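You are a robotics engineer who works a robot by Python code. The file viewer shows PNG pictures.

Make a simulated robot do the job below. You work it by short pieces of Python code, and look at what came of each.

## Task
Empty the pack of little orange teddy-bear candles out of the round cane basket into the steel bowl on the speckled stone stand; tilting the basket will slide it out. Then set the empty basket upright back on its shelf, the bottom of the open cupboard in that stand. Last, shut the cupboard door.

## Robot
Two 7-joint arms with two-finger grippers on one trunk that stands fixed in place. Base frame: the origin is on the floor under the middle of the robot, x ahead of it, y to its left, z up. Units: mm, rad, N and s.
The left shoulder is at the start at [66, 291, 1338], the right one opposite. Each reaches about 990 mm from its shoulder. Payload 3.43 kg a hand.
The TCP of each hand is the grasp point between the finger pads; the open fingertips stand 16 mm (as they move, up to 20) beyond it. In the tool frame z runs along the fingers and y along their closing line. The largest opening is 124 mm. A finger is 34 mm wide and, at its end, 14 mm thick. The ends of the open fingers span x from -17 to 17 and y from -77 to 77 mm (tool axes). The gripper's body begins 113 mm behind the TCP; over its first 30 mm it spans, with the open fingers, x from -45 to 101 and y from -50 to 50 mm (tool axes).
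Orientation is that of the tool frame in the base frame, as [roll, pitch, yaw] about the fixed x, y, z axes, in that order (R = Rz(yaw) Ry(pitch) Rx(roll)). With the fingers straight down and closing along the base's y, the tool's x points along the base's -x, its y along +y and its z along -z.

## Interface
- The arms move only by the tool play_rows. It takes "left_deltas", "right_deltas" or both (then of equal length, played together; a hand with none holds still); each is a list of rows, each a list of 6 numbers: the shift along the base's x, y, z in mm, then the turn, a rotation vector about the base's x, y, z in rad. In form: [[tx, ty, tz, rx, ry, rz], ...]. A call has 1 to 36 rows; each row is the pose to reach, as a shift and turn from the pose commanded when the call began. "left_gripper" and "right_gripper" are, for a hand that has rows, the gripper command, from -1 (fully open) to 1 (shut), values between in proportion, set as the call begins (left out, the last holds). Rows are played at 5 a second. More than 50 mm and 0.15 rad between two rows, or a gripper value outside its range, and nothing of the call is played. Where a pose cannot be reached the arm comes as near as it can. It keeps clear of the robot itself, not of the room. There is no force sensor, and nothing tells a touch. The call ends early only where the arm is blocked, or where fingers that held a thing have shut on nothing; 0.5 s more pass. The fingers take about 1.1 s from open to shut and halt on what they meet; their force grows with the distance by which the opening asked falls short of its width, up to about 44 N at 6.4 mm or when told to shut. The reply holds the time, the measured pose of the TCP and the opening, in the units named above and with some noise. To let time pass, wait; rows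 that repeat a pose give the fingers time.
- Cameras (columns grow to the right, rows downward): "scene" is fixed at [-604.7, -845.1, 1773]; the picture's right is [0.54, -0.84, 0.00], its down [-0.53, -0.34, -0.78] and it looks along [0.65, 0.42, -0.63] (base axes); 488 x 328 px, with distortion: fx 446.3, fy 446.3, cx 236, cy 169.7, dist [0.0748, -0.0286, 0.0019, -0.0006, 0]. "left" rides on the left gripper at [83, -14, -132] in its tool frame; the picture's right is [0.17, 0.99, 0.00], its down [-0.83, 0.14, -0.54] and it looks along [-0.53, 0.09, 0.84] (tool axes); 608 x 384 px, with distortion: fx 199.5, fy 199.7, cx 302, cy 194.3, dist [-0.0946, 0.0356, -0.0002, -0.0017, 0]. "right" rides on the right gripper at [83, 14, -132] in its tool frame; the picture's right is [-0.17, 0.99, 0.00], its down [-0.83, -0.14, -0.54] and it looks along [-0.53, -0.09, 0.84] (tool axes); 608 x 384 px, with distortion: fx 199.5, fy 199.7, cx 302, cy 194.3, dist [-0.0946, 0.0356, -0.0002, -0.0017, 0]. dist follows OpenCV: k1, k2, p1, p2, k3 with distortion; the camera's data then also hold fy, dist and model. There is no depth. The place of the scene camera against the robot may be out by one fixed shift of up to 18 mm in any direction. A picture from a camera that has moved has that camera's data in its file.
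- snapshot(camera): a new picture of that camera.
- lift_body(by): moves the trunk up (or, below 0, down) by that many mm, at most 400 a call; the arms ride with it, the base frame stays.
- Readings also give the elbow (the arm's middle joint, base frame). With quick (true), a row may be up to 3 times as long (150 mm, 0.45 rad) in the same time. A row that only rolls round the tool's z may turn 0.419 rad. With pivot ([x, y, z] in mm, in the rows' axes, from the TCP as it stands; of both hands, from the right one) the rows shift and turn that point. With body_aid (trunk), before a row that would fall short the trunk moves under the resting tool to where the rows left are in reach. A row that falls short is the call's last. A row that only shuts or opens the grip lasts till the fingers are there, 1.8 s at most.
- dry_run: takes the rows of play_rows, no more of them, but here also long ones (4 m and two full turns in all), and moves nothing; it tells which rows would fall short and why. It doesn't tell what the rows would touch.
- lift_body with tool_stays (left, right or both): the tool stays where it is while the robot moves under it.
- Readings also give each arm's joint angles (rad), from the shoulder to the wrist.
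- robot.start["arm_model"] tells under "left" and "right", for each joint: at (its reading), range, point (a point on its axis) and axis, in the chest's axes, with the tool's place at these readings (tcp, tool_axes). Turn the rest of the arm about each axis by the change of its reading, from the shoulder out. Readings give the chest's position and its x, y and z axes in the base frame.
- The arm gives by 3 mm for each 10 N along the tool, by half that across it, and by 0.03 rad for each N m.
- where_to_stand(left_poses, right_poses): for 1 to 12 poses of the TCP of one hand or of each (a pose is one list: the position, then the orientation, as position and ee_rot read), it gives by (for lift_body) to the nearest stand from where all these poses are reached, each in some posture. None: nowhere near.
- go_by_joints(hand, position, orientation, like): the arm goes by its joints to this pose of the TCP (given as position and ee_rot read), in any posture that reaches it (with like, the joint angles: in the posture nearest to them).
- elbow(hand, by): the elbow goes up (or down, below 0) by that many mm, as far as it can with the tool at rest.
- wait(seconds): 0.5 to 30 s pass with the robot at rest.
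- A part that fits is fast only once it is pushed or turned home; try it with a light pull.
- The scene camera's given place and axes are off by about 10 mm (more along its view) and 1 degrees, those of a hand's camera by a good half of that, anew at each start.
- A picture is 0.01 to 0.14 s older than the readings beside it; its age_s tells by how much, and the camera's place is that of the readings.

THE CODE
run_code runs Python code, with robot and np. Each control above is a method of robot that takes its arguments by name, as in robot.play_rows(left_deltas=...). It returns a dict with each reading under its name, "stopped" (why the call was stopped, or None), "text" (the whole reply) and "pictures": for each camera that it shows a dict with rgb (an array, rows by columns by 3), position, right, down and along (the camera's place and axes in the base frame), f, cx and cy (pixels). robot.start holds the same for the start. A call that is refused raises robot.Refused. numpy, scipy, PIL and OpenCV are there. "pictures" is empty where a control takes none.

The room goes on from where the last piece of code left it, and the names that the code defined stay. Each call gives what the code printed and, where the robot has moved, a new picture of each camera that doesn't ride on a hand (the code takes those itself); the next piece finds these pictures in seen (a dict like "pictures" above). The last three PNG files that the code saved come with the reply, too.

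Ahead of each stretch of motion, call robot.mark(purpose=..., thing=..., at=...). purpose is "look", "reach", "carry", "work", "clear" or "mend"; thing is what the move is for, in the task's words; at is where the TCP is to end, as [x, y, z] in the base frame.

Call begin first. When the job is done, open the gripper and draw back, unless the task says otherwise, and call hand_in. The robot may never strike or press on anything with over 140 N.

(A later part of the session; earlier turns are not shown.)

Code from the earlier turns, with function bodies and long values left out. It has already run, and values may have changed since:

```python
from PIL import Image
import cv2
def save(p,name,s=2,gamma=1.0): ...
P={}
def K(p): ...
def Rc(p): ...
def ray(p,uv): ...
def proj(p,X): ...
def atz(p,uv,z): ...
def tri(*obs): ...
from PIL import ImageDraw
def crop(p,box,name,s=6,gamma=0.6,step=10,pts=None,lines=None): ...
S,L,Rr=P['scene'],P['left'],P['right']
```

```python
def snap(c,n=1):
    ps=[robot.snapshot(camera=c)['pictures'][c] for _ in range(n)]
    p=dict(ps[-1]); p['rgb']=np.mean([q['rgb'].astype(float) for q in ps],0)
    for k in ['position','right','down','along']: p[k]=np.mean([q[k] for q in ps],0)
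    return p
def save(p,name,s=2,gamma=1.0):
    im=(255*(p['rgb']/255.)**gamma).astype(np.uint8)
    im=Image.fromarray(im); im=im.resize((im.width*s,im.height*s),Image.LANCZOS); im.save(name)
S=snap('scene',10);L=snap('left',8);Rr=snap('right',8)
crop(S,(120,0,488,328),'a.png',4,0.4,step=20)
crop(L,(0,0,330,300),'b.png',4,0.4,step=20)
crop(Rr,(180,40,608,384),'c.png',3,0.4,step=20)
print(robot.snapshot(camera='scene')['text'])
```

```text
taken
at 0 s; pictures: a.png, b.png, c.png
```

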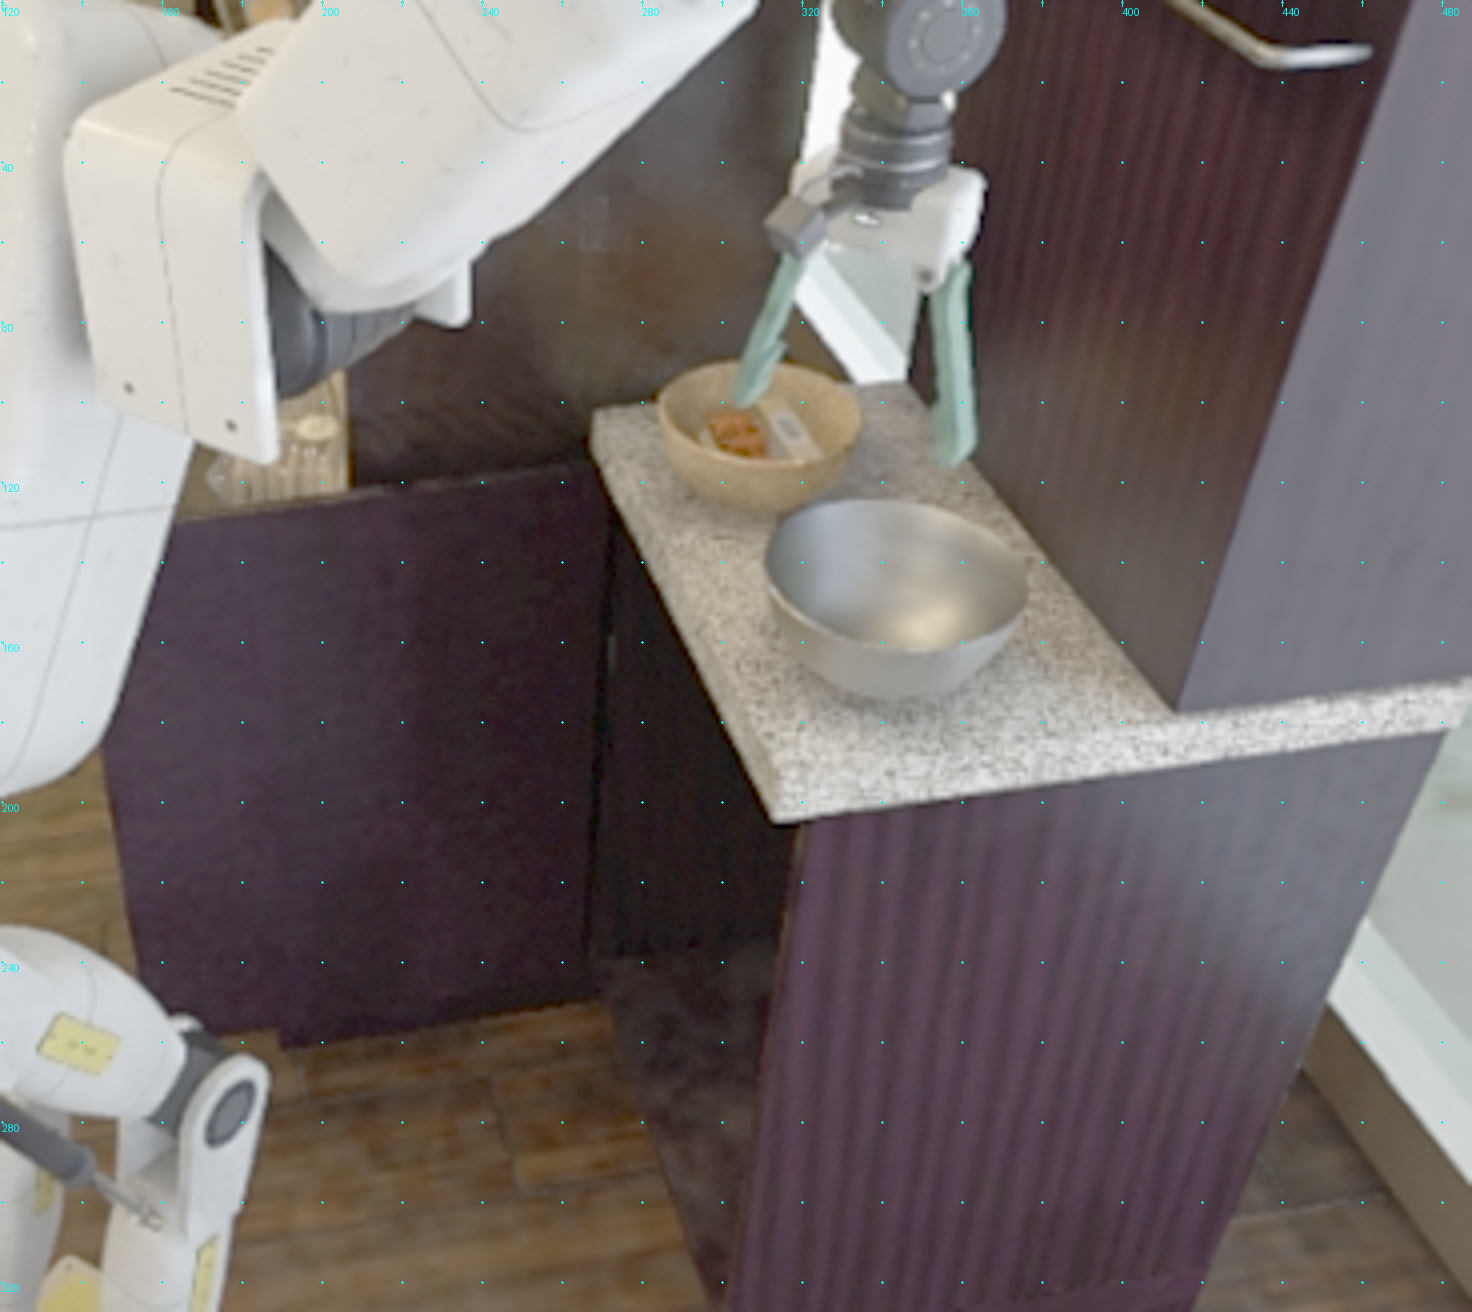

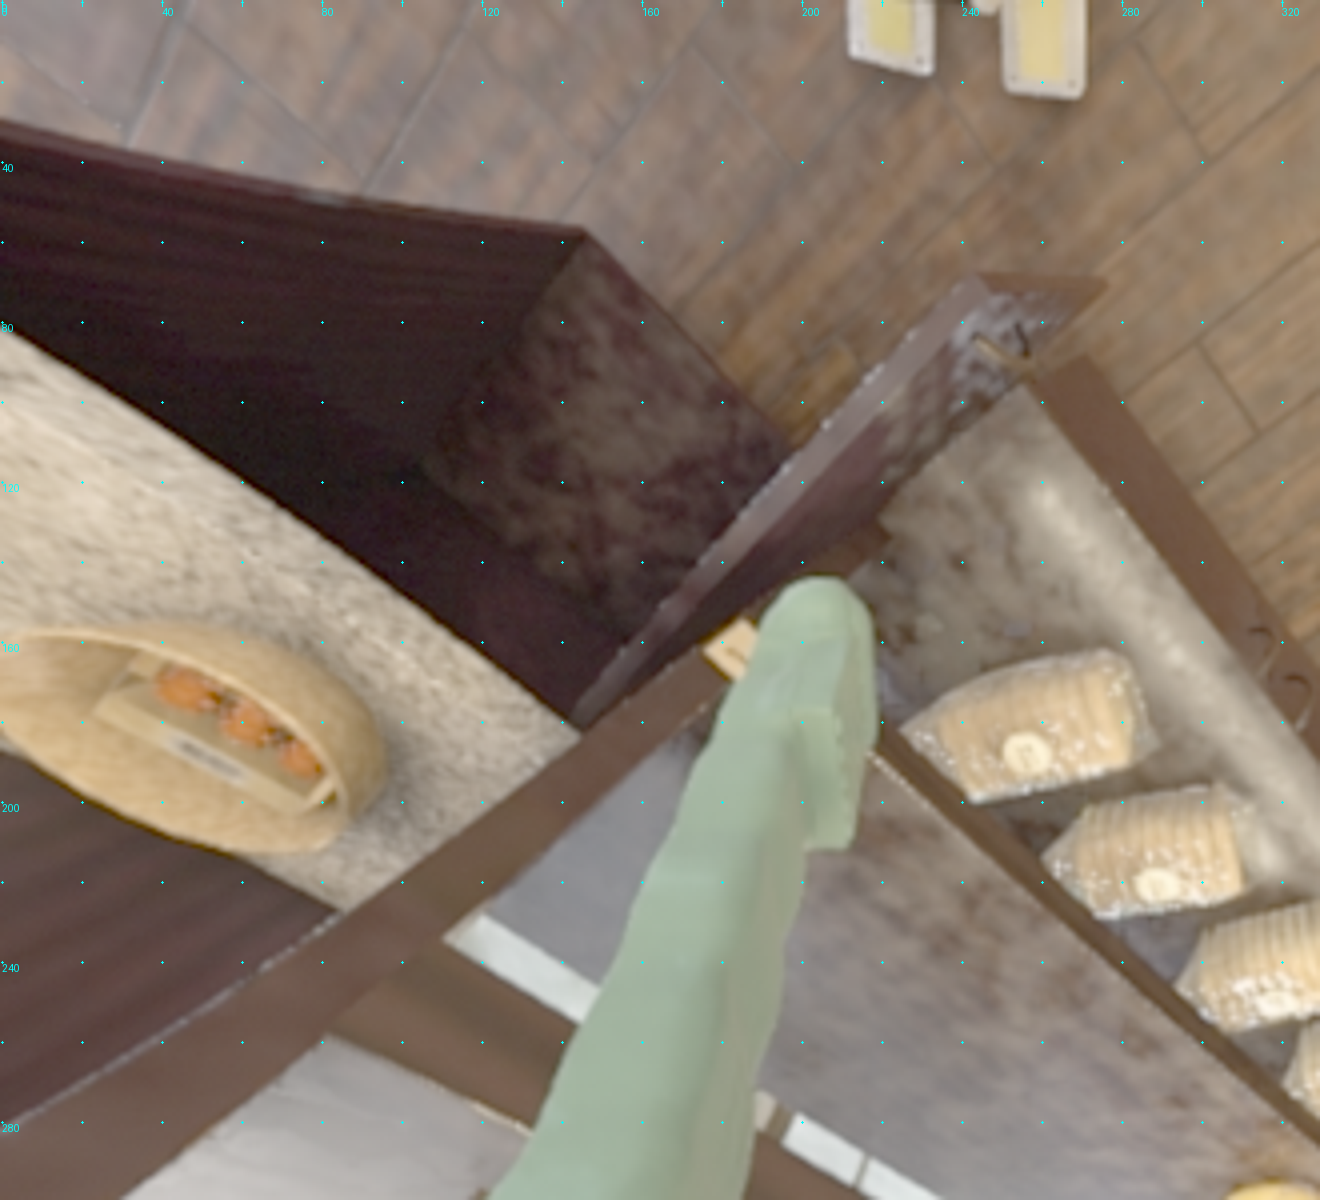

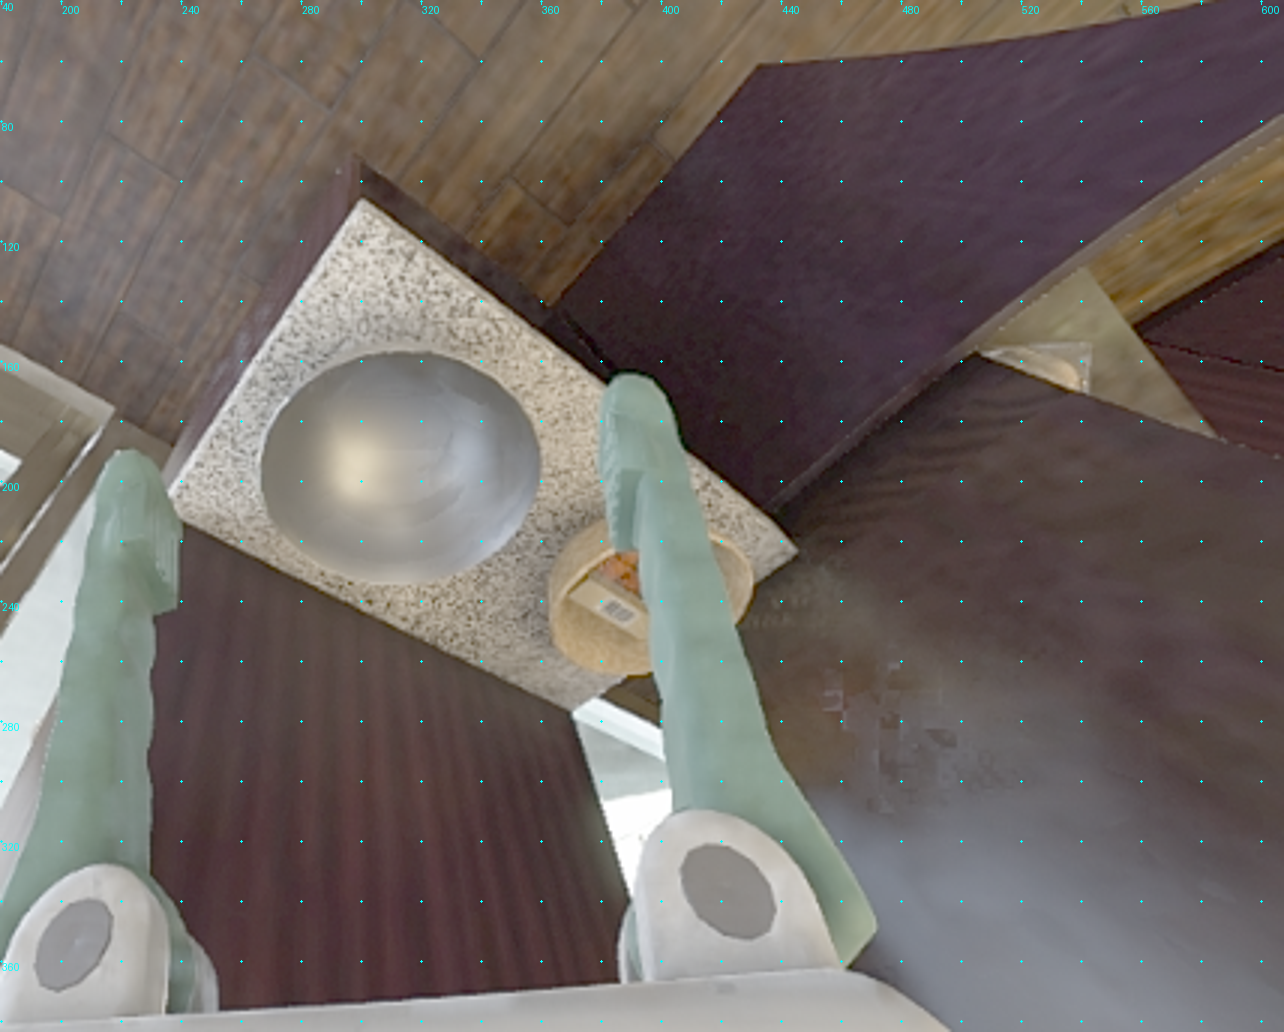

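```python
from scipy.optimize import least_squares
from scipy.spatial.transform import Rotation as Ro, Slerp
def cv_(box,s): return lambda *pts:[((x/s+box[0]-.5),(y/s+box[1]-.5)) for x,y in pts]
sa=cv_((250,70),6); sb=cv_((120,0),4); ra=cv_((220,80),6); rb=cv_((340,0),5); la=cv_((0,20),5); lb=cv_((0,0),4); lc=cv_((130,40),7)
m0=dict(ox=341,oy=-502,th=0.79,H=905,t=40,W=500,Du=290,uu=15,u0=15,v0=35,zf=100,wt=18,vb=600,hu=480,hv=25,da=0.0,dw=470,dzt=855,dzb=90,dt=18,
 bu=140,bv=140,br=108,bz=990,ku=380,kv=130,kr=92,kz=980,Us=520,Vs=-220)
def W3(m,u,v,z):
    c,s=np.cos(m['th']),np.sin(m['th']); return np.array([m['ox']+u*c+v*s,m['oy']+u*s-v*c,z])
def doorp(m,a,b,z): # a along the door from hinge, b toward outer face
    da=m['da']; return W3(m,m['hu']+a*np.sin(da)+b*np.cos(da),m['hv']-a*np.cos(da)+b*np.sin(da),z)
def geo(m):
    w=lambda *a:W3(m,*a); d=lambda *a:doorp(m,*a); H=m['H'];Hb=H-m['t']
    g=dict(cfb=(w(0,0,Hb),w(m['W'],0,Hb)),cft=(w(0,0,H),w(m['W'],0,H)),csb=(w(0,0,Hb),w(0,600,Hb)),cst=(w(0,0,H),w(0,600,H)),
     cfar=(w(m['W'],0,H),w(m['W'],300,H)),ufb=(w(m['uu'],m['Du'],H),w(m['W'],m['Du'],H)),usb=(w(m['uu'],m['Du'],H),w(m['uu'],600,H)),
     uv=(w(m['uu'],m['Du'],H),w(m['uu'],m['Du'],1500)),cv=(w(m['u0'],m['v0'],0),w(m['u0'],m['v0'],Hb)),
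     cvi=(w(m['u0']+m['wt'],m['v0'],0),w(m['u0']+m['wt'],m['v0'],Hb)),
     ff=(w(m['u0'],m['v0'],m['zf']),w(m['W'],m['v0'],m['zf'])),fr=(w(m['u0']+m['wt'],m['v0'],m['zf']),w(m['u0']+m['wt'],m['vb'],m['zf'])),
     fl=(w(m['W']-m['u0']-m['wt'],m['v0'],m['zf']),w(m['W']-m['u0']-m['wt'],m['vb'],m['zf'])),
     fb=(w(m['u0'],m['vb'],m['zf']),w(m['W'],m['vb'],m['zf'])),
     dti=(d(0,0,m['dzt']),d(m['dw'],0,m['dzt'])),dto=(d(0,m['dt'],m['dzt']),d(m['dw'],m['dt'],m['dzt'])),
     dbi=(d(0,0,m['dzb']),d(m['dw'],0,m['dzb'])),dbo=(d(0,m['dt'],m['dzb']),d(m['dw'],m['dt'],m['dzb'])),
     dei=(d(m['dw'],0,m['dzb']),d(m['dw'],0,m['dzt'])),det=(d(m['dw'],0,m['dzt']),d(m['dw'],m['dt'],m['dzt'])),
     dh=(d(0,0,m['dzb']),d(0,0,m['dzt'])),
     sv=(w(m['Us'],m['Vs'],600),w(m['Us'],m['Vs'],1600)))
    return g
obs=[('S','cfb',sa((380,812),(110,255),(245,555))),('S','csb',sa((380,812),(1405,672),(900,742))),('S','cfar',sa((112,195),(578,152))),('S','cft',sa((112,195))),
('S','ufb',sa((578,152),(985,650),(780,400))),('S','usb',sa((985,650),(1420,600))),('S','uv',sa((985,650),(1192,0))+sb((1412,0))),
('S','cv',sb((808,822),(735,1310))),('S','ff',sb((612,1020),(720,1305),(660,1150))),('S','fl',sb((620,960),(720,945))),
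('S','dti',sb((178,522),(560,464),(350,497))),('S','dei',sb((103,750),(143,980))),('S','dbi',sb((220,1038),(275,1030))),('S','dh',sb((608,560),(598,760),(586,940))),('S','sv',sb((348,380),(350,480))),
('R','cfb',ra((484,156),(970,528),(1300,802))),('R','csb',ra((484,156),(96,742),(290,445))),('R','cfar',ra((1355,860),(1270,925),(950,1155))),('R','cft',ra((1355,860))),
('R','ufb',ra((128,802),(905,1182),(500,990))),('R','ff',ra((485,80),(850,372))),
('R','dbi',rb((465,308),(125,700))),('R','dei',rb((465,308),(900,265),(1335,175))),('R','dti',rb((1335,392),(1000,615),(500,1020))),('R','dto',rb((1335,428),(1010,648),(840,775))),('R','sv',rb((830,790),(1225,930),(1335,962))),
('L','cft',la((0,310),(350,537),(725,815))),('L','cv',la((0,50),(400,137),(730,183))),('L','ff',la((745,200),(990,455))),('L','fr',lb((575,245),(500,360))),('L','fb',lb((425,465),(620,622))),
('L','ufb',la((0,838),(420,1038))),('L','dti',lc((795,198),(535,462),(100,950))),('L','dto',lc((825,240),(420,655),(140,975))),('L','det',lc((800,200),(825,240))),
('L','dei',lc((800,198),(1020,207))),('L','dbo',lc((1030,218),(920,330))),('L','sv',lb((580,735),(340,912),(10,1128))),
]
circ=[('S','b',sa((367,415),(530,329),(762,450),(590,558),(420,512),(700,535),(420,352),(680,365))),
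('S','k',sa((205,190),(370,122),(514,205),(370,280),(260,255),(470,262),(260,135),(470,148))),
('R','b',ra((279,690),(570,459),(843,690),(550,928),(335,555),(770,838),(765,530),(360,862))),
('R','k',ra((862,1010),(900,1078),(1010,1110),(1267,920),(1235,1005),(1190,828),(950,868),(890,930))),
('L','k',la((20,692),(150,698),(300,755),(400,838),(435,915),(370,966),(200,935),(30,845)))]
pts=[('label',[('S',(316.5,105.5)),('R',(385.5,243.3)),('L',(51.5,189.5))],[708,-327,942]),
('foot1',[('R',rb((90,130))[0]),('L',lb((850,57))[0])],[100,-120,20]),
('foot2',[('R',rb((397,72))[0]),('L',lb((1083,97))[0])],[100,120,20])]
fixed=[('S',(305.5,99.5),[359.4,-499.4+69,1184.3-16]),('S',(357,115.5),[359.4,-499.4-69,1184.3-16])]
cams=dict(S=S,R=Rr,L=L); sig=dict(S=(12,.017),R=(4,.008),L=(4,.008))
def corr(p,c):
    q=dict(p);R=Ro.from_rotvec(c[3:]).as_matrix()@Rc(p);q['position']=p['position']+c[:3];q['right'],q['down'],q['along']=R.T;return q
keys=list(m0)
def unpack(x):
    m=dict(zip(keys,x));n=len(keys);C={}
    for i,k in enumerate(cams):C[k]=corr(cams[k],x[n+6*i:n+6*i+6])
    return m,C,x[n+18:].reshape(-1,3)
def res(x,verbose=False):
    m,C,X=unpack(x);g=geo(m);r=[]
    for c,n,us in obs:
        a,b=g[n];rr=[]
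        for uv in us:
            o,d=ray(C[c],uv);nn=np.cross(a-o,b-o);nn/=np.linalg.norm(nn);rr.append(d@nn*C[c]['f'])
        r+=rr
        if verbose:print(c,n,np.round(rr,1))
    for c,n,us in circ:
        ce=W3(m,m[n+'u'],m[n+'v'],m[n+'z']);rr=[]
        for uv in us:
            q=atz(C[c],uv,ce[2]);e=q-ce;dist=np.linalg.norm(e);q2=ce+e/dist*m[n+'r']
            rr.append(np.sign(dist-m[n+'r'])*np.linalg.norm(proj(C[c],q2)[0]-uv))
        r+=rr
        if verbose:print(c,n,np.round(rr,1))
    for (n,o,_),Xi in zip(pts,X):
        for c,uv in o:
            r+=list(proj(C[c],Xi)[0]-uv)
            if verbose:print(n,c,r[-2:])
    for c,uv,Xi in fixed:r+=list((proj(C[c],Xi)[0]-uv)*.5)
    n=len(keys)
    for i,k in enumerate(cams):
        c=x[n+6*i:n+6*i+6];r+=list(c[:3]/sig[k][0]*.7)+list(c[3:]/sig[k][1]*.7)
    r+=[(m[k]-m0[k])/(200 if k not in('wt',) else 2) for k in keys]
    return np.array(r)
x0=np.r_[[m0[k] for k in keys],np.zeros(18),np.ravel([p[2] for p in pts])]
sol=least_squares(res,x0,x_scale='jac',loss='soft_l1');m,C,X=unpack(sol.x);res(sol.x,True)
sd=np.sqrt(np.diag(np.linalg.inv(sol.jac.T@sol.jac)))*.7
print({k:(round(v,3 if k in('th','da') else 1),round(s,1)) for (k,v),s in zip(m.items(),sd)});print(sol.x[len(keys):len(keys)+18].reshape(3,6));print(X)
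```

```text
S cfb [ 0.4  0.1 -1.2]
S csb [-0.3  0.1  0.2]
S cfar [-1.2  0.2]
S cft [3.]
S ufb [-1.   0.4 -0.3]
S usb [-0.4  0.9]
S uv [ 0.1 -0.6  0.2]
S cv [-0.4 -0.2]
S ff [-0.4  2.1  0.5]
S fl [0.5 0.5]
S dti [-0.3  1.3  0.2]
S dei [0. 0.]
S dbi [ 0.4 -0.2]
S dh [ 0.1  0.2 -0.4]
S sv [ 0.2 -0.6]
R cfb [ 0.6 -0.3  0. ]
R csb [-0.1 -0.1 -0.1]
R cfar [ 0.1 -0.2 -0.3]
R cft [0.8]
R ufb [ 0.2 -0.6  0.2]
R ff [-0.2  0.1]
R dbi [ 0.5 -1.5]
R dei [-0.   0.4  0.3]
R dti [-0.1 -0.5 -0.5]
R dto [-0.2  0.2  0.2]
R sv [0.3 0.  0. ]
L cft [-2.3 -2.4 -2.9]
L cv [0.1 0.2 0.2]
L ff [ 0.4 -0.2]
L fr [1.9 0.4]
L fb [ 0.6 -0.6]
L ufb [1.9 2.4]
L dti [ 0.2 -0.4  0.2]
L dto [-0.4 -0.5  0.6]
L det [-0.6  0.1]
L dei [ 0.1 -0.2]
L dbo [0.1 0.9]
L sv [-0.2  0.3 -0. ]
S b [-0.6  0.3  0.3  0.1  0.6 -0.5 -0.1  0.1]
S k [ 0.3 -0.  -0.   0.6  0.6  0.5 -0.1  0.4]
R b [-0.1 -0.1  0.7  0.1  0.3 -0.3 -0.3 -0.3]
R k [-0.1 -0.3  0.3  0.3  0.6  0.1  0.9  0.1]
L k [-0.5 -0.3 -0.3 -0.8  0.  -0.3 -0.4 -0. ]
label S [np.float64(0.04964317864602208), np.float64(0.6288228485778831)]
label R [np.float64(0.24950184215572335), np.float64(-0.01841792061452452)]
label L [np.float64(-0.10961191152588867), np.float64(0.34100217080927564)]
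foot1 R [np.float64(0.0696914687497383), np.float64(0.5575836111098624)]
foot1 L [np.float64(0.11842411848144252), np.float64(-0.5593147518327157)]
foot2 R [np.float64(-0.025885104358621902), np.float64(-0.1529102619160998)]
foot2 L [np.float64(-0.04013357430670794), np.float64(0.1753174811935594)]
{'ox': (np.float64(338.7), np.float64(4.5)), 'oy': (np.float64(-494.7), np.float64(2.9)), 'th': (np.float64(0.789), np.float64(0.0)), 'H': (np.float64(851.8), np.float64(7.6)), 't': (np.float64(16.1), np.float64(7.2)), 'W': (np.float64(581.8), np.float64(9.7)), 'Du': (np.float64(342.6), np.float64(5.9)), 'uu': (np.float64(39.5), np.float64(7.7)), 'u0': (np.float64(9.5), np.float64(4.2)), 'v0': (np.float64(34.9), np.float64(2.7)), 'zf': (np.float64(71.5), np.float64(13.1)), 'wt': (np.float64(18.0), np.float64(1.4)), 'vb': (np.float64(542.8), np.float64(10.8)), 'hu': (np.float64(515.9), np.float64(4.4)), 'hv': (np.float64(13.2), np.float64(2.9)), 'da': (np.float64(-0.039), np.float64(0.0)), 'dw': (np.float64(527.9), np.float64(4.0)), 'dzt': (np.float64(836.9), np.float64(4.7)), 'dzb': (np.float64(102.4), np.float64(10.5)), 'dt': (np.float64(18.2), np.float64(1.8)), 'bu': (np.float64(120.2), np.float64(2.3)), 'bv': (np.float64(124.0), np.float64(2.1)), 'br': (np.float64(99.6), np.float64(1.1)), 'bz': (np.float64(966.0), np.float64(4.3)), 'ku': (np.float64(391.2), np.float64(3.8)), 'kv': (np.float64(108.8), np.float64(1.9)), 'kr': (np.float64(89.8), np.float64(0.7)), 'kz': (np.float64(954.8), np.float64(4.2)), 'Us': (np.float64(551.6), np.float64(3.9)), 'Vs': (np.float64(-238.8), np.float64(2.4))}
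[[  3.185 -11.928  -2.876   0.004   0.005   0.018]
 [ -4.819  -0.23    2.141   0.01   -0.001   0.01 ]
 [  7.354  -0.431  -1.349   0.018  -0.001  -0.001]]
[[ 713.604 -313.321  933.399]
 [ 109.763 -148.631    9.077]
 [ 104.832  169.433    6.997]]
at 0 s; pictures: none, as the robot has not moved
```

```python
obs=[(c,'cfb' if (c,n)==('L','cft') else n,u) for c,n,u in obs]
sol=least_squares(res,x0,x_scale='jac',loss='soft_l1');m,C,X=unpack(sol.x);res(sol.x,True)
sd=np.sqrt(np.diag(np.linalg.inv(sol.jac.T@sol.jac)))*.7
print(', '.join(f'{k}={v:.3f}' if k in('th','da') else f'{k}={v:.1f}±{s:.0f}' for (k,v),s in zip(m.items(),sd)));print(sol.x[len(keys):len(keys)+18].reshape(3,6));print(X)
def overlay(p):
    Ls=[]
    for a,b in geo(m).values(): Ls.append(proj(p,np.linspace(a,b,20)))
    for n in 'bk':
        ce=W3(m,m[n+'u'],m[n+'v'],m[n+'z']);t=np.linspace(0,2*np.pi,50)
        Ls.append(proj(p,ce+m[n+'r']*np.c_[np.cos(t),np.sin(t),0*t]))
    return Ls
crop(C['S'],(120,0,488,328),'a.png',4,0.45,step=0,lines=overlay(C['S']))
crop(C['L'],(0,140,110,230),'b.png',12,0.9,step=10)
crop(C['S'],(275,80,345,135),'c.png',18,0.7,step=10)
```

```text
S cfb [ 0.1  0.3 -1.3]
S csb [-0.5  0.4  0.3]
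S cfar [-0.2  1.3]
S cft [0.2]
S ufb [-0.5  0.7  0.1]
S usb [-0.5  1. ]
S uv [ 0.3 -0.6  0. ]
S cv [-0.3  0.2]
S ff [-0.8  1.4 -0. ]
S fl [-0.2 -0.1]
S dti [-0.4  1.5  0.2]
S dei [0.2 0.2]
S dbi [ 0.4 -0.2]
S dh [ 0.   0.3 -0.3]
S sv [ 0.2 -0.6]
R cfb [ 0.3 -0.4  0.1]
R csb [-0.1  0.1  0. ]
R cfar [ 0.1 -0.2 -0.1]
R cft [-0.]
R ufb [ 0.  -0.6  0.1]
R ff [0.1 0.5]
R dbi [ 0.5 -1.1]
R dei [-0.1  0.4  0.4]
R dti [-0.2 -0.5 -0.3]
R dto [-0.2  0.3  0.3]
R sv [0.2 0.1 0.1]
L cfb [0.2 0.3 0.1]
L cv [-0.3 -0.1 -0.1]
L ff [-0.5 -0.9]
L fr [ 0.8 -0.3]
L fb [ 0.5 -0.5]
L ufb [0.2 0.6]
L dti [ 0.3 -0.3  0. ]
L dto [-0.1 -0.5  0.5]
L det [-0.7 -0. ]
L dei [ 0.1 -0.2]
L dbo [-0.4  0.3]
L sv [ 0.   0.3 -0.2]
S b [-0.5  0.3  0.4  0.1  0.7 -0.5 -0.   0.1]
S k [ 0.2 -0.   0.   0.5  0.5  0.4 -0.2  0.5]
R b [-0.1 -0.2  0.6  0.   0.3 -0.4 -0.3 -0.3]
R k [-0.3 -0.4  0.2 -0.1  0.4 -0.4  0.6 -0.2]
L k [-0.2 -0.   0.  -0.3  0.3 -0.4 -0.3  0.3]
label S [np.float64(-0.004618199816320612), np.float64(0.6364109650682508)]
label R [np.float64(0.207448206925676), np.float64(-0.09438656832713832)]
label L [np.float64(-0.1306840369466329), np.float64(0.47300992173035183)]
foot1 R [np.float64(0.049249348745945554), np.float64(0.3663920974797179)]
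foot1 L [np.float64(0.07964258229810639), np.float64(-0.3682919840569525)]
foot2 R [np.float64(-0.006400818098313721), np.float64(-0.03746696896947732)]
foot2 L [np.float64(-0.009462243684481564), np.float64(0.0427540532331534)]
ox=338.3±4, oy=-496.5±3, th=0.794, H=882.3±6, t=45.2±5, W=540.5±8, Du=316.4±5, uu=8.4±6, u0=2.3±4, v0=29.6±2, zf=104.2±12, wt=17.7±1, vb=522.2±10, hu=511.1±4, hv=13.4±3, da=-0.031, dw=526.7±4, dzt=839.5±5, dzb=105.3±10, dt=17.6±2, bu=119.1±2, bv=122.6±2, br=99.0±1, bz=968.1±4, ku=385.8±3, kv=106.8±2, kr=89.5±1, kz=958.6±4, Us=549.9±4, Vs=-237.6±2
[[  4.384 -10.514  -0.546   0.002   0.006   0.018]
 [ -4.907  -1.923   2.183   0.01   -0.      0.013]
 [  4.705   0.287  -4.163   0.011  -0.002  -0.005]]
[[ 706.886 -315.912  937.534]
 [ 107.654 -153.522   21.063]
 [ 103.008  162.583   17.849]]
at 0 s; pictures: a.png, b.png, c.png
```

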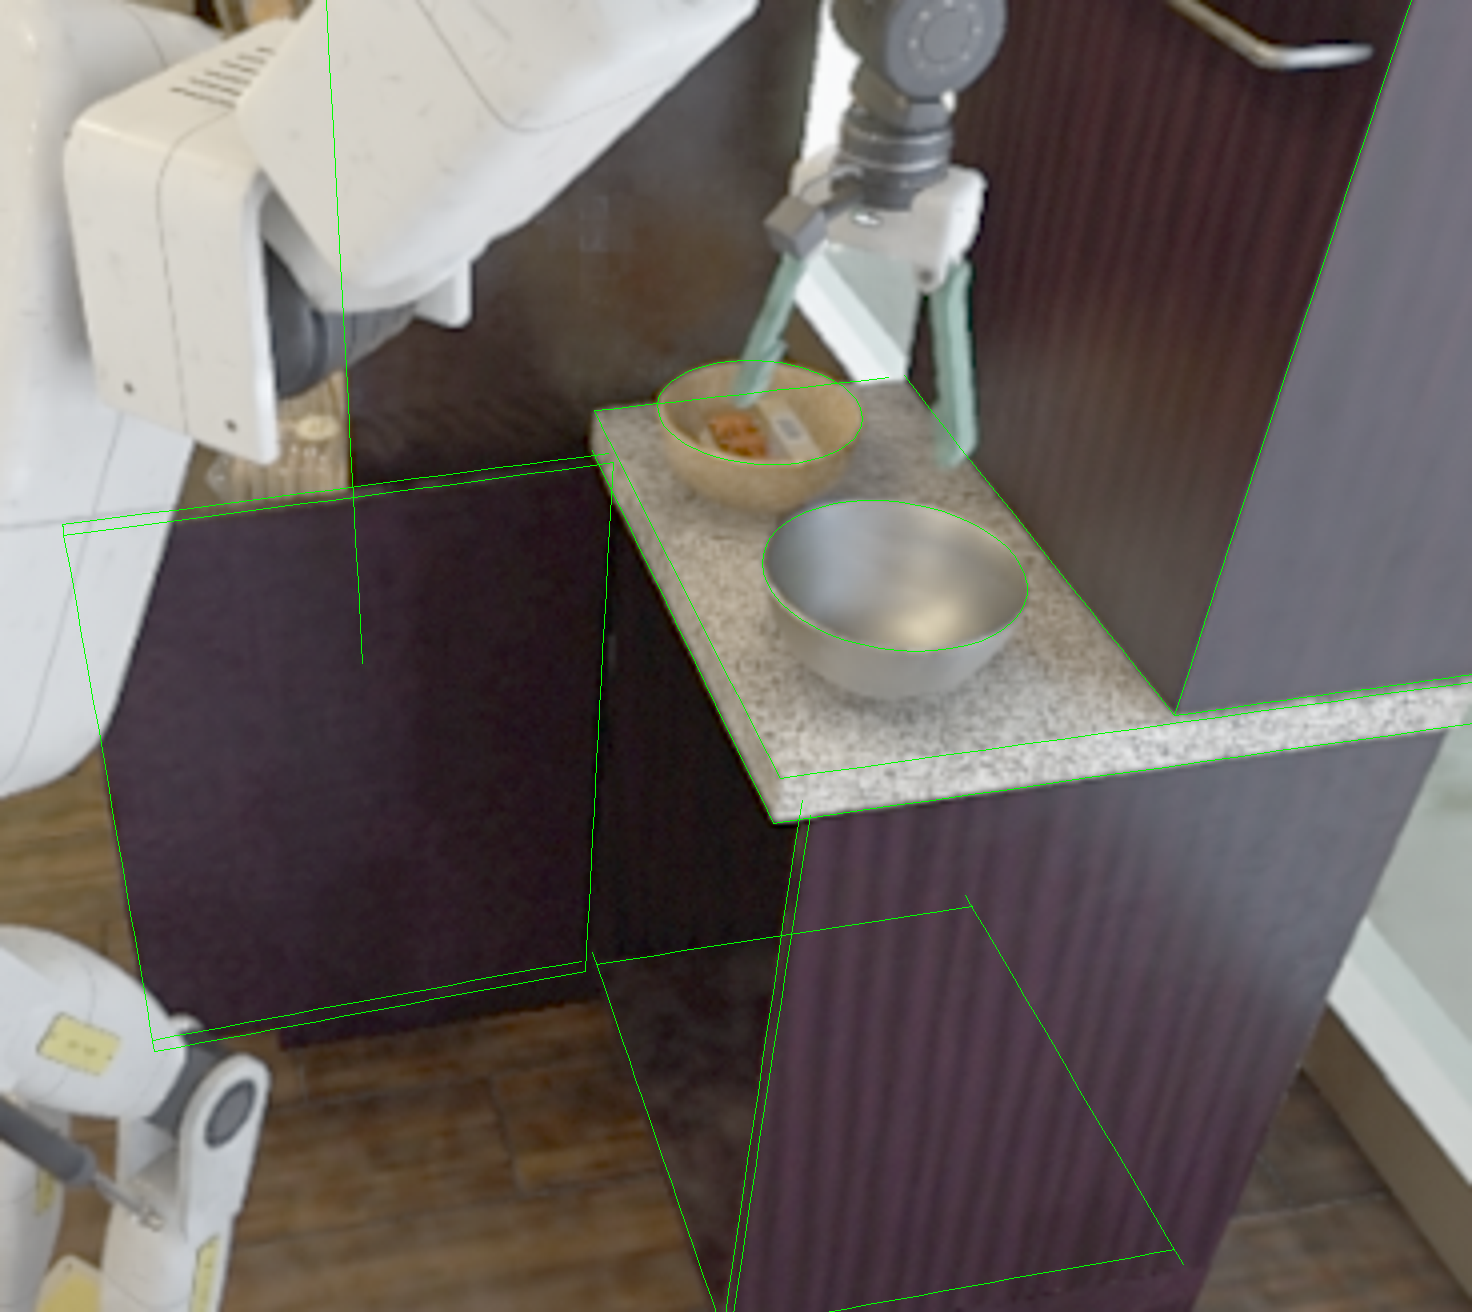

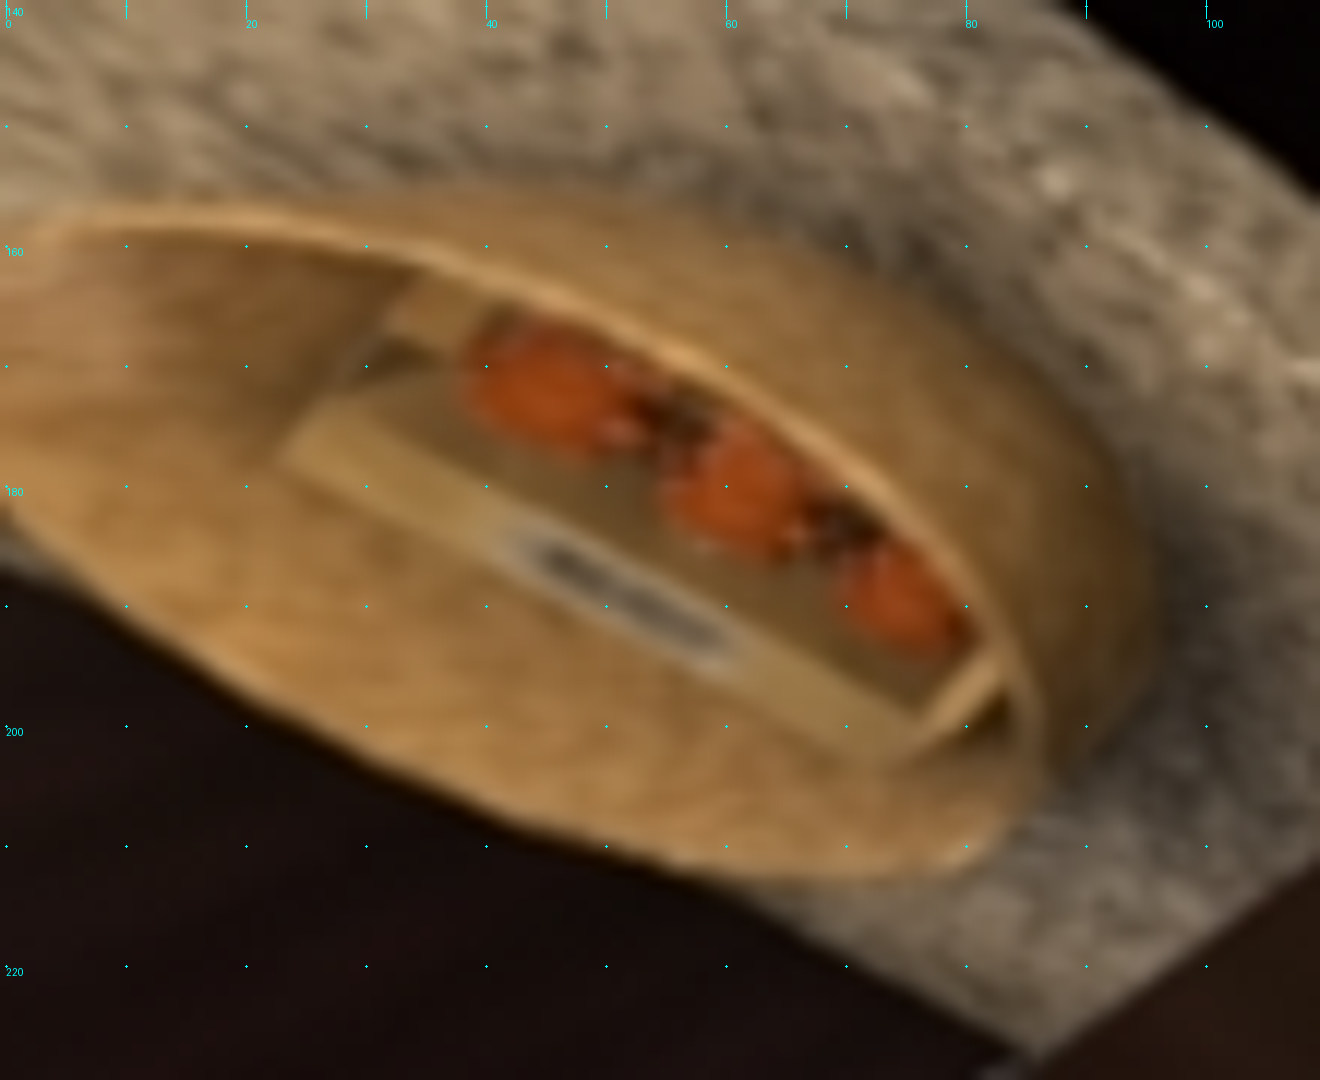

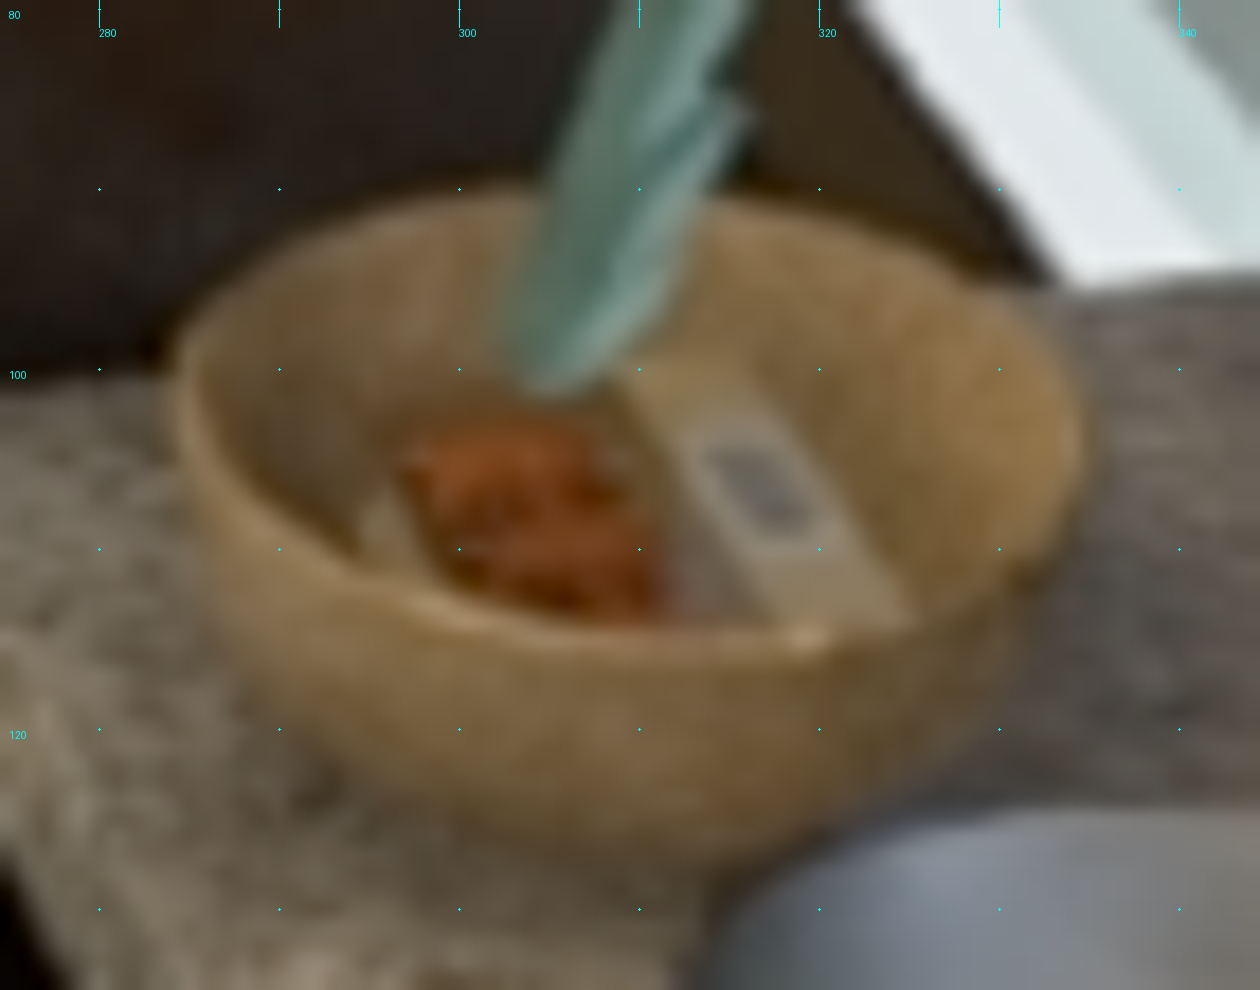

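```python
AM=robot.start['arm_model']
def UV(X):
    X=np.array(X,float);c,s=np.cos(m['th']),np.sin(m['th']);dx=X[...,0]-m['ox'];dy=X[...,1]-m['oy'];return np.stack([dx*c+dy*s,dx*s-dy*c,X[...,2]],-1)
w3=lambda u,v,z:W3(m,u,v,z)
st=dict(robot.start)
def chest(s=None):
    s=s or st; return np.array(s['chest position']),np.array(s['chest axes']).T
def fk(h,q,ch=None):
    a=AM[h];cp,cR=ch or chest();R=np.eye(3);t=np.zeros(3);ps=[];ax=[]
    for i in range(7):
        p=np.array(a['point'][i]);x=np.array(a['axis'][i]);x=x/np.linalg.norm(x)
        ps.append(cp+cR@(R@p+t));ax.append(cR@R@x)
        Ri=cv2.Rodrigues(x*(q[i]-a['at'][i]))[0];t=t+R@(p-Ri@p);R=R@Ri
    return cp+cR@(R@np.array(a['tcp'])+t),cR@R@np.array(a['tool_axes']).T,np.array(ps),np.array(ax)
p,R,ps,ax=fk('right',st['right_joint angles']);print(p,R,ps)
lk=cv_((0,140),12); sk=cv_((275,80),18)
print('pack top far back',UV(tri((C['L'],lk((880,762))[0]),(C['S'],sk((730,360))[0]))[0]))
print('pack top far front',UV(tri((C['L'],lk((925,722))[0]),(C['S'],sk((615,370))[0]))[0]))
print('pack top near back',UV(tri((C['L'],lk((280,460))[0]),(C['R'],ra((897,945))[0]))[0]))
print('pack top near front',UV(tri((C['L'],lk((335,400))[0]),(C['R'],ra((940,910))[0]))[0]))
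print('bear far',UV(tri((C['L'],lk((900,600))[0]),(C['S'],sk((520,460))[0]))[0]))
for uv in sb((1368,50)):
    o,d=ray(C['S'],uv);a=UV(o);b=UV(o+d)-a;print('upper handle root',a+b*(m['Du']-a[1])/b[1])
print('low display corner',UV(tri((C['L'],lc((880,395))[0]),(C['R'],rb((1010,648))[0]))[0]))
for z in (600,650,700,750): print(z,UV(atz(C['L'],lc((880,395))[0],z)),UV(atz(C['L'],lc((1395,1040))[0],z)),UV(atz(C['R'],rb((1010,648))[0],z)),UV(atz(C['R'],rb((1225,925))[0],z)))
r=robot.dry_run(right_deltas=[[320,290,-230,0,-0.7,0]]);print(r)
```

```text
[ 359.121 -498.994 1183.515] [[-1.     0.    -0.   ]
 [ 0.     1.    -0.001]
 [ 0.    -0.001 -1.   ]] [[  66.741 -216.096 1337.428]
 [  66.756 -290.996 1337.428]
 [  65.441 -368.394 1423.058]
 [  94.304 -551.503 1621.06 ]
 [ 327.427 -469.829 1496.226]
 [ 359.212 -498.832 1428.46 ]
 [ 359.193 -498.868 1373.481]]
pack top far back [440.06  149.667 932.8  ]
pack top far front [441.391 125.777 933.   ]
pack top near back [331.395 147.132 935.7  ]
pack top near front [331.825 121.043 935.3  ]
bear far [420.33   99.084 927.3  ]
upper handle root [  30.61   316.405 1379.658]
low display corner [ 592.303 -416.745  739.1  ]
600 [ 554.432 -439.32   600.   ] [1063.296 -444.606  600.   ] [ 800.848 -446.498  600.   ] [1217.222 -447.067  600.   ]
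650 [ 556.271 -450.683  650.   ] [1034.085 -455.646  650.   ] [ 742.24  -419.225  650.   ] [1129.622 -419.754  650.   ]
700 [ 558.11  -462.045  700.   ] [1004.874 -466.686  700.   ] [ 683.631 -391.952  700.   ] [1042.021 -392.442  700.   ]
750 [ 559.949 -473.408  750.   ] [ 975.663 -477.727  750.   ] [ 625.022 -364.679  750.   ] [ 954.42  -365.129  750.   ]
{'stopped': None, 'text': 'right hand would fall short: row 1 (row 1: joint 1, 2 at its end (1 is at the shoulder); short by 14.0 mm and 0.017 rad; another posture of the arm reaches the last pose; with body_aid the robot looks for a place from which the rows are in reach)', 'right hand would fall short': 'row 1 (row 1: joint 1, 2 at its end (1 is at the shoulder); short by 14.0 mm and 0.017 rad; another posture of the arm reaches the last pose; with body_aid the robot looks for a place from which the rows are in reach)', 'pictures': {}}
at 0 s; pictures: scene
```

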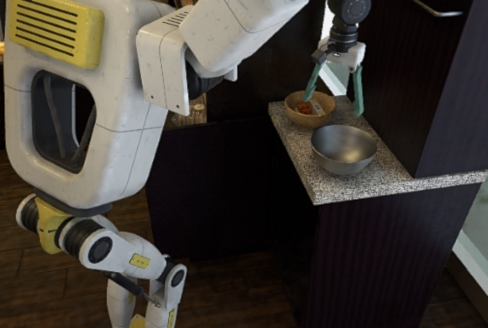

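```python
import time
def lim(h): return np.array(AM[h]['range']).T
def rv(R): return cv2.Rodrigues(R)[0].ravel()
def RV(v): return cv2.Rodrigues(np.array(v,float))[0]
def ik(h,p,R,q,ch=None,it=40,null=0.3):
    lo,hi=lim(h);q=np.array(q,float)
    for i in range(it):
        pp,RR,ps,ax=fk(h,q,ch);e=np.r_[(p-pp)/300,rv(R@RR.T)]
        J=np.r_[np.cross(ax,pp-ps).T/300,ax.T];Ji=J.T@np.linalg.inv(J@J.T+1e-4*np.eye(6))
        g=np.exp(-(q-lo)/.3)-np.exp(-(hi-q)/.3)
        dq=Ji@e+(np.eye(7)-Ji@J)@g*(null if i<it-3 else 0)
        n=np.abs(dq).max()
        if n>.3:dq*=.3/n
        q=np.clip(q+dq,lo,hi)
        if n<2e-4:break
    pp,RR,ps,ax=fk(h,q,ch)
    return q,np.linalg.norm(np.r_[(p-pp),300*rv(R@RR.T)]),np.minimum(q-lo,hi-q).min()
boxes=dict(counter=([0,0,837],[540,600,882]),upper=([5,316,882],[540,600,2200]),uh=([20,200,1360],[540,316,1400]),wr=([2,30,0],[20,540,837]),wl=([518,30,0],[540,540,837]),
 fl=([2,30,0],[540,540,104]),door=([495,-515,105],[530,13,840]),panel=([550,-238,0],[1500,300,2000]),low=([550,-445,0],[1500,300,600]))
def body(h,q,ch=None):
    p,R,ps,ax=fk(h,q,ch);sg=1 if h=='right' else -1
    Pn=np.r_[np.linspace(ps[2],ps[3],5),np.linspace(ps[3],ps[4],5)[1:],[ps[5],ps[6]],p+np.array([[0,0,-140],[80,14*sg,-140],[0,0,-70]])@R.T]
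    return Pn,np.r_[[75]*4,65,60,55,50,45,45,42,58,32,30]
def clear(h,q,ch=None,skip=()):
    Pn,rad=body(h,q,ch);U=UV(Pn);best=(1e9,None,None)
    for n,(a,b) in boxes.items():
        if n in skip:continue
        d=np.linalg.norm(np.maximum(np.maximum(a-U,U-b),0),axis=1)-rad;i=d.argmin()
        if d[i]<best[0]:best=(round(d[i]),n,int(i))
    rr=np.hypot(U[:,0]-m['bu'],U[:,1]-m['bv']);d=np.hypot(np.maximum(rr-m['br'],0),np.maximum(np.maximum(U[:,2]-m['bz'],882-U[:,2]),0))-rad;i=d.argmin()
    if d[i]<best[0]:best=(round(d[i]),'bowl',int(i))
    return best
D=np.pi/180;Z=np.array([0,0,1.])
az=lambda a:np.array([np.cos(a*D),np.sin(a*D),0])
def grasp(phi,al,fl,beta=14,dep=12):
    # tool pose in the basket frame (origin rim centre, base axes); phi base azimuth of grasp point
    r=az(phi);t=np.cross(Z,r);up=Z*np.cos(beta*D)+r*np.sin(beta*D);n=r*np.cos(beta*D)-Z*np.sin(beta*D)
    z=-up*np.cos(al*D)+t*np.sin(al*D);y=n*fl
    return r*(m['kr']-2.5)-up*dep,np.c_[np.cross(y,z),y,z]
kc=w3(m['ku'],m['kv'],m['kz']);bc=w3(m['bu'],m['bv'],m['bz']);print(kc,bc)
def pourpose(g,yaw,dirn,tilt,back=50,h=15):
    d=az(dirn);Rt=RV(np.cross(Z,d)*tilt*D);Rb=Rt@RV(Z*yaw*D)
    lip=bc-d*back+Z*(h+85*max(0,np.cos(tilt*D)));c=lip-Rt@d*m['kr']
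    return c+Rb@g[0],Rb@g[1]
seeds=[[0.6,0.6,0,1.3,0,0,0],[1.2,1.2,-1,1.5,0,0,1.5],[1.2,1.2,1,1.5,0,0,-1.5],[1,.8,1,1.5,0,0,1.5],[1,.8,-1,1.5,0,0,-1.5],st['right_joint angles']]
t0=time.time()
for phi in (90,135,180):
  for al in (-45,-20,0,25):
    for fl in (1,-1):
        g=grasp(phi,al,fl);sols=[ik('right',kc+g[0],g[1],s,it=50) for s in seeds];sols=[s for s in sols if s[1]<2]
        if not sols:print(phi,al,fl,'none');continue
        q,e,mg=max(sols,key=lambda s:s[2]);print(phi,al,fl,q.round(2),round(mg,2),clear('right',q),fk('right',q)[2][3].round(),g[1][:,2].round(2),g[1][:,0].round(2))
print(time.time()-t0)
```

```text
[ 684.946 -296.316  958.574] [ 509.294 -497.558  968.096]
90 -45 1 [ 0.97  0.37 -0.92  1.77  0.66 -1.44  0.14] 0.57 (83, 'counter', 13) [ 276. -407. 1034.] [ 0.71 -0.17 -0.69] [-0.71 -0.17 -0.69]
90 -45 -1 [ 1.06  0.45 -0.81  1.77 -0.61 -1.44 -1.83] 0.57 (83, 'counter', 13) [ 299. -438. 1066.] [ 0.71 -0.17 -0.69] [0.71 0.17 0.69]
90 -20 1 [ 2.04  0.26 -1.97  1.38 -1.26 -0.3   2.67] 0.2 (57, 'panel', 11) [ 446. -361. 1345.] [ 0.34 -0.23 -0.91] [-0.94 -0.08 -0.33]
90 -20 -1 [ 2.1   0.23 -2.09  1.4  -1.19 -0.23 -0.43] 0.28 (35, 'panel', 12) [ 447. -352. 1364.] [ 0.34 -0.23 -0.91] [0.94 0.08 0.33]
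90 0 1 [ 2.07  0.   -2.21  0.85 -1.32  0.32  2.42] 0.15 (6, 'panel', 8) [ 452. -266. 1349.] [-0.   -0.24 -0.97] [-1.  0.  0.]
90 0 -1 [ 2.08 -0.   -2.26  0.87 -1.28  0.36 -0.69] 0.18 (2, 'panel', 12) [ 452. -265. 1354.] [-0.   -0.24 -0.97] [ 1. -0.  0.]
90 25 1 none
90 25 -1 none
135 -45 1 [ 1.03  0.88 -0.81  1.94 -0.76 -0.58  1.01] 0.58 (39, 'bowl', 12) [ 236. -572. 1134.] [ 0.62  0.38 -0.69] [-0.38 -0.62 -0.69]
135 -45 -1 [ 1.02  0.87 -0.8   1.94 -0.76 -0.58 -2.13] 0.58 (76, 'bowl', 11) [ 236. -571. 1133.] [ 0.62  0.38 -0.69] [0.38 0.62 0.69]
135 -20 1 [ 1.97  0.67 -1.85  1.81 -1.03 -0.41  1.8 ] 0.44 (96, 'bowl', 12) [ 387. -507. 1324.] [ 0.4   0.08 -0.91] [-0.61 -0.72 -0.33]
135 -20 -1 [ 1.98  0.67 -1.86  1.81 -1.02 -0.41 -1.33] 0.45 (97, 'uh', 4) [ 387. -506. 1326.] [ 0.4   0.08 -0.91] [0.61 0.72 0.33]
135 0 1 [ 2.16  0.33 -2.12  1.54 -1.18 -0.05  1.99] 0.28 (103, 'counter', 13) [ 437. -391. 1384.] [ 0.17 -0.17 -0.97] [-0.71 -0.71  0.  ]
135 0 -1 [ 2.16  0.33 -2.13  1.54 -1.18 -0.04 -1.15] 0.29 (51, 'panel', 12) [ 437. -390. 1386.] [ 0.17 -0.17 -0.97] [0.71 0.71 0.  ]
135 25 1 [ 2.07 -0.13 -2.44  0.87 -1.44  0.48  1.73] 0.03 (-11, 'panel', 8) [ 446. -220. 1347.] [-0.14 -0.45 -0.88] [-0.71 -0.57  0.41]
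135 25 -1 [ 2.08 -0.13 -2.44  0.87 -1.44  0.48 -1.41] 0.03 (-10, 'panel', 8) [ 446. -220. 1347.] [-0.14 -0.45 -0.88] [ 0.71  0.57 -0.41]
180 -45 1 [ 1.65  1.02 -1.56  1.52 -0.73  0.45  0.46] 0.74 (-15, 'bowl', 12) [ 283. -602. 1263.] [ 0.17  0.71 -0.69] [ 0.17 -0.71 -0.69]
180 -45 -1 [ 1.83  1.02 -1.85  1.54 -0.55  0.5  -2.58] 0.42 (21, 'bowl', 11) [ 292. -602. 1293.] [ 0.17  0.71 -0.69] [-0.17  0.71  0.69]
180 -20 1 [ 1.88  0.93 -1.71  1.73 -0.94 -0.01  0.72] 0.53 (45, 'bowl', 12) [ 320. -581. 1306.] [ 0.23  0.34 -0.91] [ 0.08 -0.94 -0.33]
180 -20 -1 [ 1.94  0.92 -1.8   1.73 -0.89  0.01 -2.4 ] 0.58 (67, 'bowl', 11) [ 323. -579. 1318.] [ 0.23  0.34 -0.91] [-0.08  0.94  0.33]
180 0 1 [ 2.09  0.69 -1.98  1.77 -1.1  -0.2   1.05] 0.37 (83, 'bowl', 12) [ 382. -514. 1358.] [ 0.24 -0.   -0.97] [-0. -1.  0.]
180 0 -1 [ 2.1   0.69 -2.    1.77 -1.09 -0.19 -2.08] 0.38 (93, 'uh', 4) [ 382. -513. 1361.] [ 0.24 -0.   -0.97] [0. 1. 0.]
180 25 1 [ 2.2   0.25 -2.28  1.65 -1.29 -0.15  1.43] 0.17 (96, 'counter', 13) [ 441. -362. 1398.] [ 0.22 -0.42 -0.88] [-0.1  -0.91  0.41]
180 25 -1 [ 2.2   0.25 -2.28  1.65 -1.29 -0.15 -1.71] 0.18 (96, 'counter', 13) [ 441. -361. 1398.] [ 0.22 -0.42 -0.88] [ 0.1   0.91 -0.41]
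1.4179377555847168
at 0 s; pictures: none, as the robot has not moved
```

```python
def best_ik(h,p,R,ch=None):
    sols=[ik(h,p,R,s,ch,it=50) for s in seeds];sols=[s for s in sols if s[1]<2]
    return max(sols,key=lambda s:s[2]) if sols else None
out=[];t0=time.time()
for phi in (100,120,135,160):
  for al in (-50,-35,-20):
    for fl in (1,-1):
        g=grasp(phi,al,fl);s=best_ik('right',kc+g[0],g[1])
        if s is None:continue
        for dirn in (-140,-115,-90,-65):
          for yaw in (-30,0,30):
            rel=abs((dirn-yaw-phi+180)%360-180)
            if rel<95:continue
            q=s[0];mg=s[2];cl=clear('right',q);trav=0;ok=True
            for tilt in (20,55,90,125):
                q2,e,m2=ik('right',*pourpose(g,yaw,dirn,tilt),q,it=14);trav+=np.abs(q2-q).sum();q=q2
                if e>3:ok=False;break
                mg=min(mg,m2);cl=min(cl,clear('right',q))
            if ok:out.append((round(mg,2),cl,phi,al,fl,dirn,yaw,rel,round(trav,1),q.round(2)))
print(time.time()-t0)
for o in sorted([o for o in out if o[1][0]>35],key=lambda o:-o[0])[:45]:print(*o)
```

```text
3.3792614936828613
0.12 (37, 'bowl', 11) 120 -50 1 -65 30 145 10.3 [ 0.26  0.76  0.36  1.29 -0.72  1.4   2.18]
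0.12 (36, 'upper', 12) 135 -20 -1 -90 -30 165 15.6 [ 0.54  0.91 -0.27  1.03  1.25  1.67  0.75]
0.11 (37, 'bowl', 11) 120 -50 -1 -65 30 145 13.5 [ 0.29  0.83 -0.11  1.24  0.95  1.4   0.31]
0.05 (40, 'bowl', 11) 120 -35 1 -65 30 145 14.9 [ 0.43  0.92 -0.04  1.1  -0.15  1.73  2.55]
0.05 (53, 'bowl', 11) 120 -20 -1 -90 0 150 15.6 [ 0.47  0.82 -0.16  1.07  1.36  1.67  0.62]
0.04 (42, 'bowl', 11) 100 -20 -1 -90 30 140 16.5 [ 0.42  0.76 -0.1   1.11  1.33  1.67  0.43]
0.04 (42, 'bowl', 11) 160 -20 -1 -90 -30 140 15.6 [ 0.4   0.78 -0.11  1.12  1.29  1.65  0.37]
0.02 (37, 'bowl', 11) 100 -50 -1 -115 0 145 11.1 [-0.12  0.73 -0.15  1.91  0.94  0.59 -0.78]
0.01 (53, 'bowl', 11) 120 -50 -1 -115 -30 155 16.8 [ 0.04  1.17 -0.67  1.93  1.4   0.32 -0.54]
0.0 (42, 'bowl', 11) 160 -20 1 -90 -30 140 14.4 [ 0.26  0.86 -0.07  1.27  0.81  1.55  3.  ]
at 0 s; pictures: none, as the robot has not moved
```

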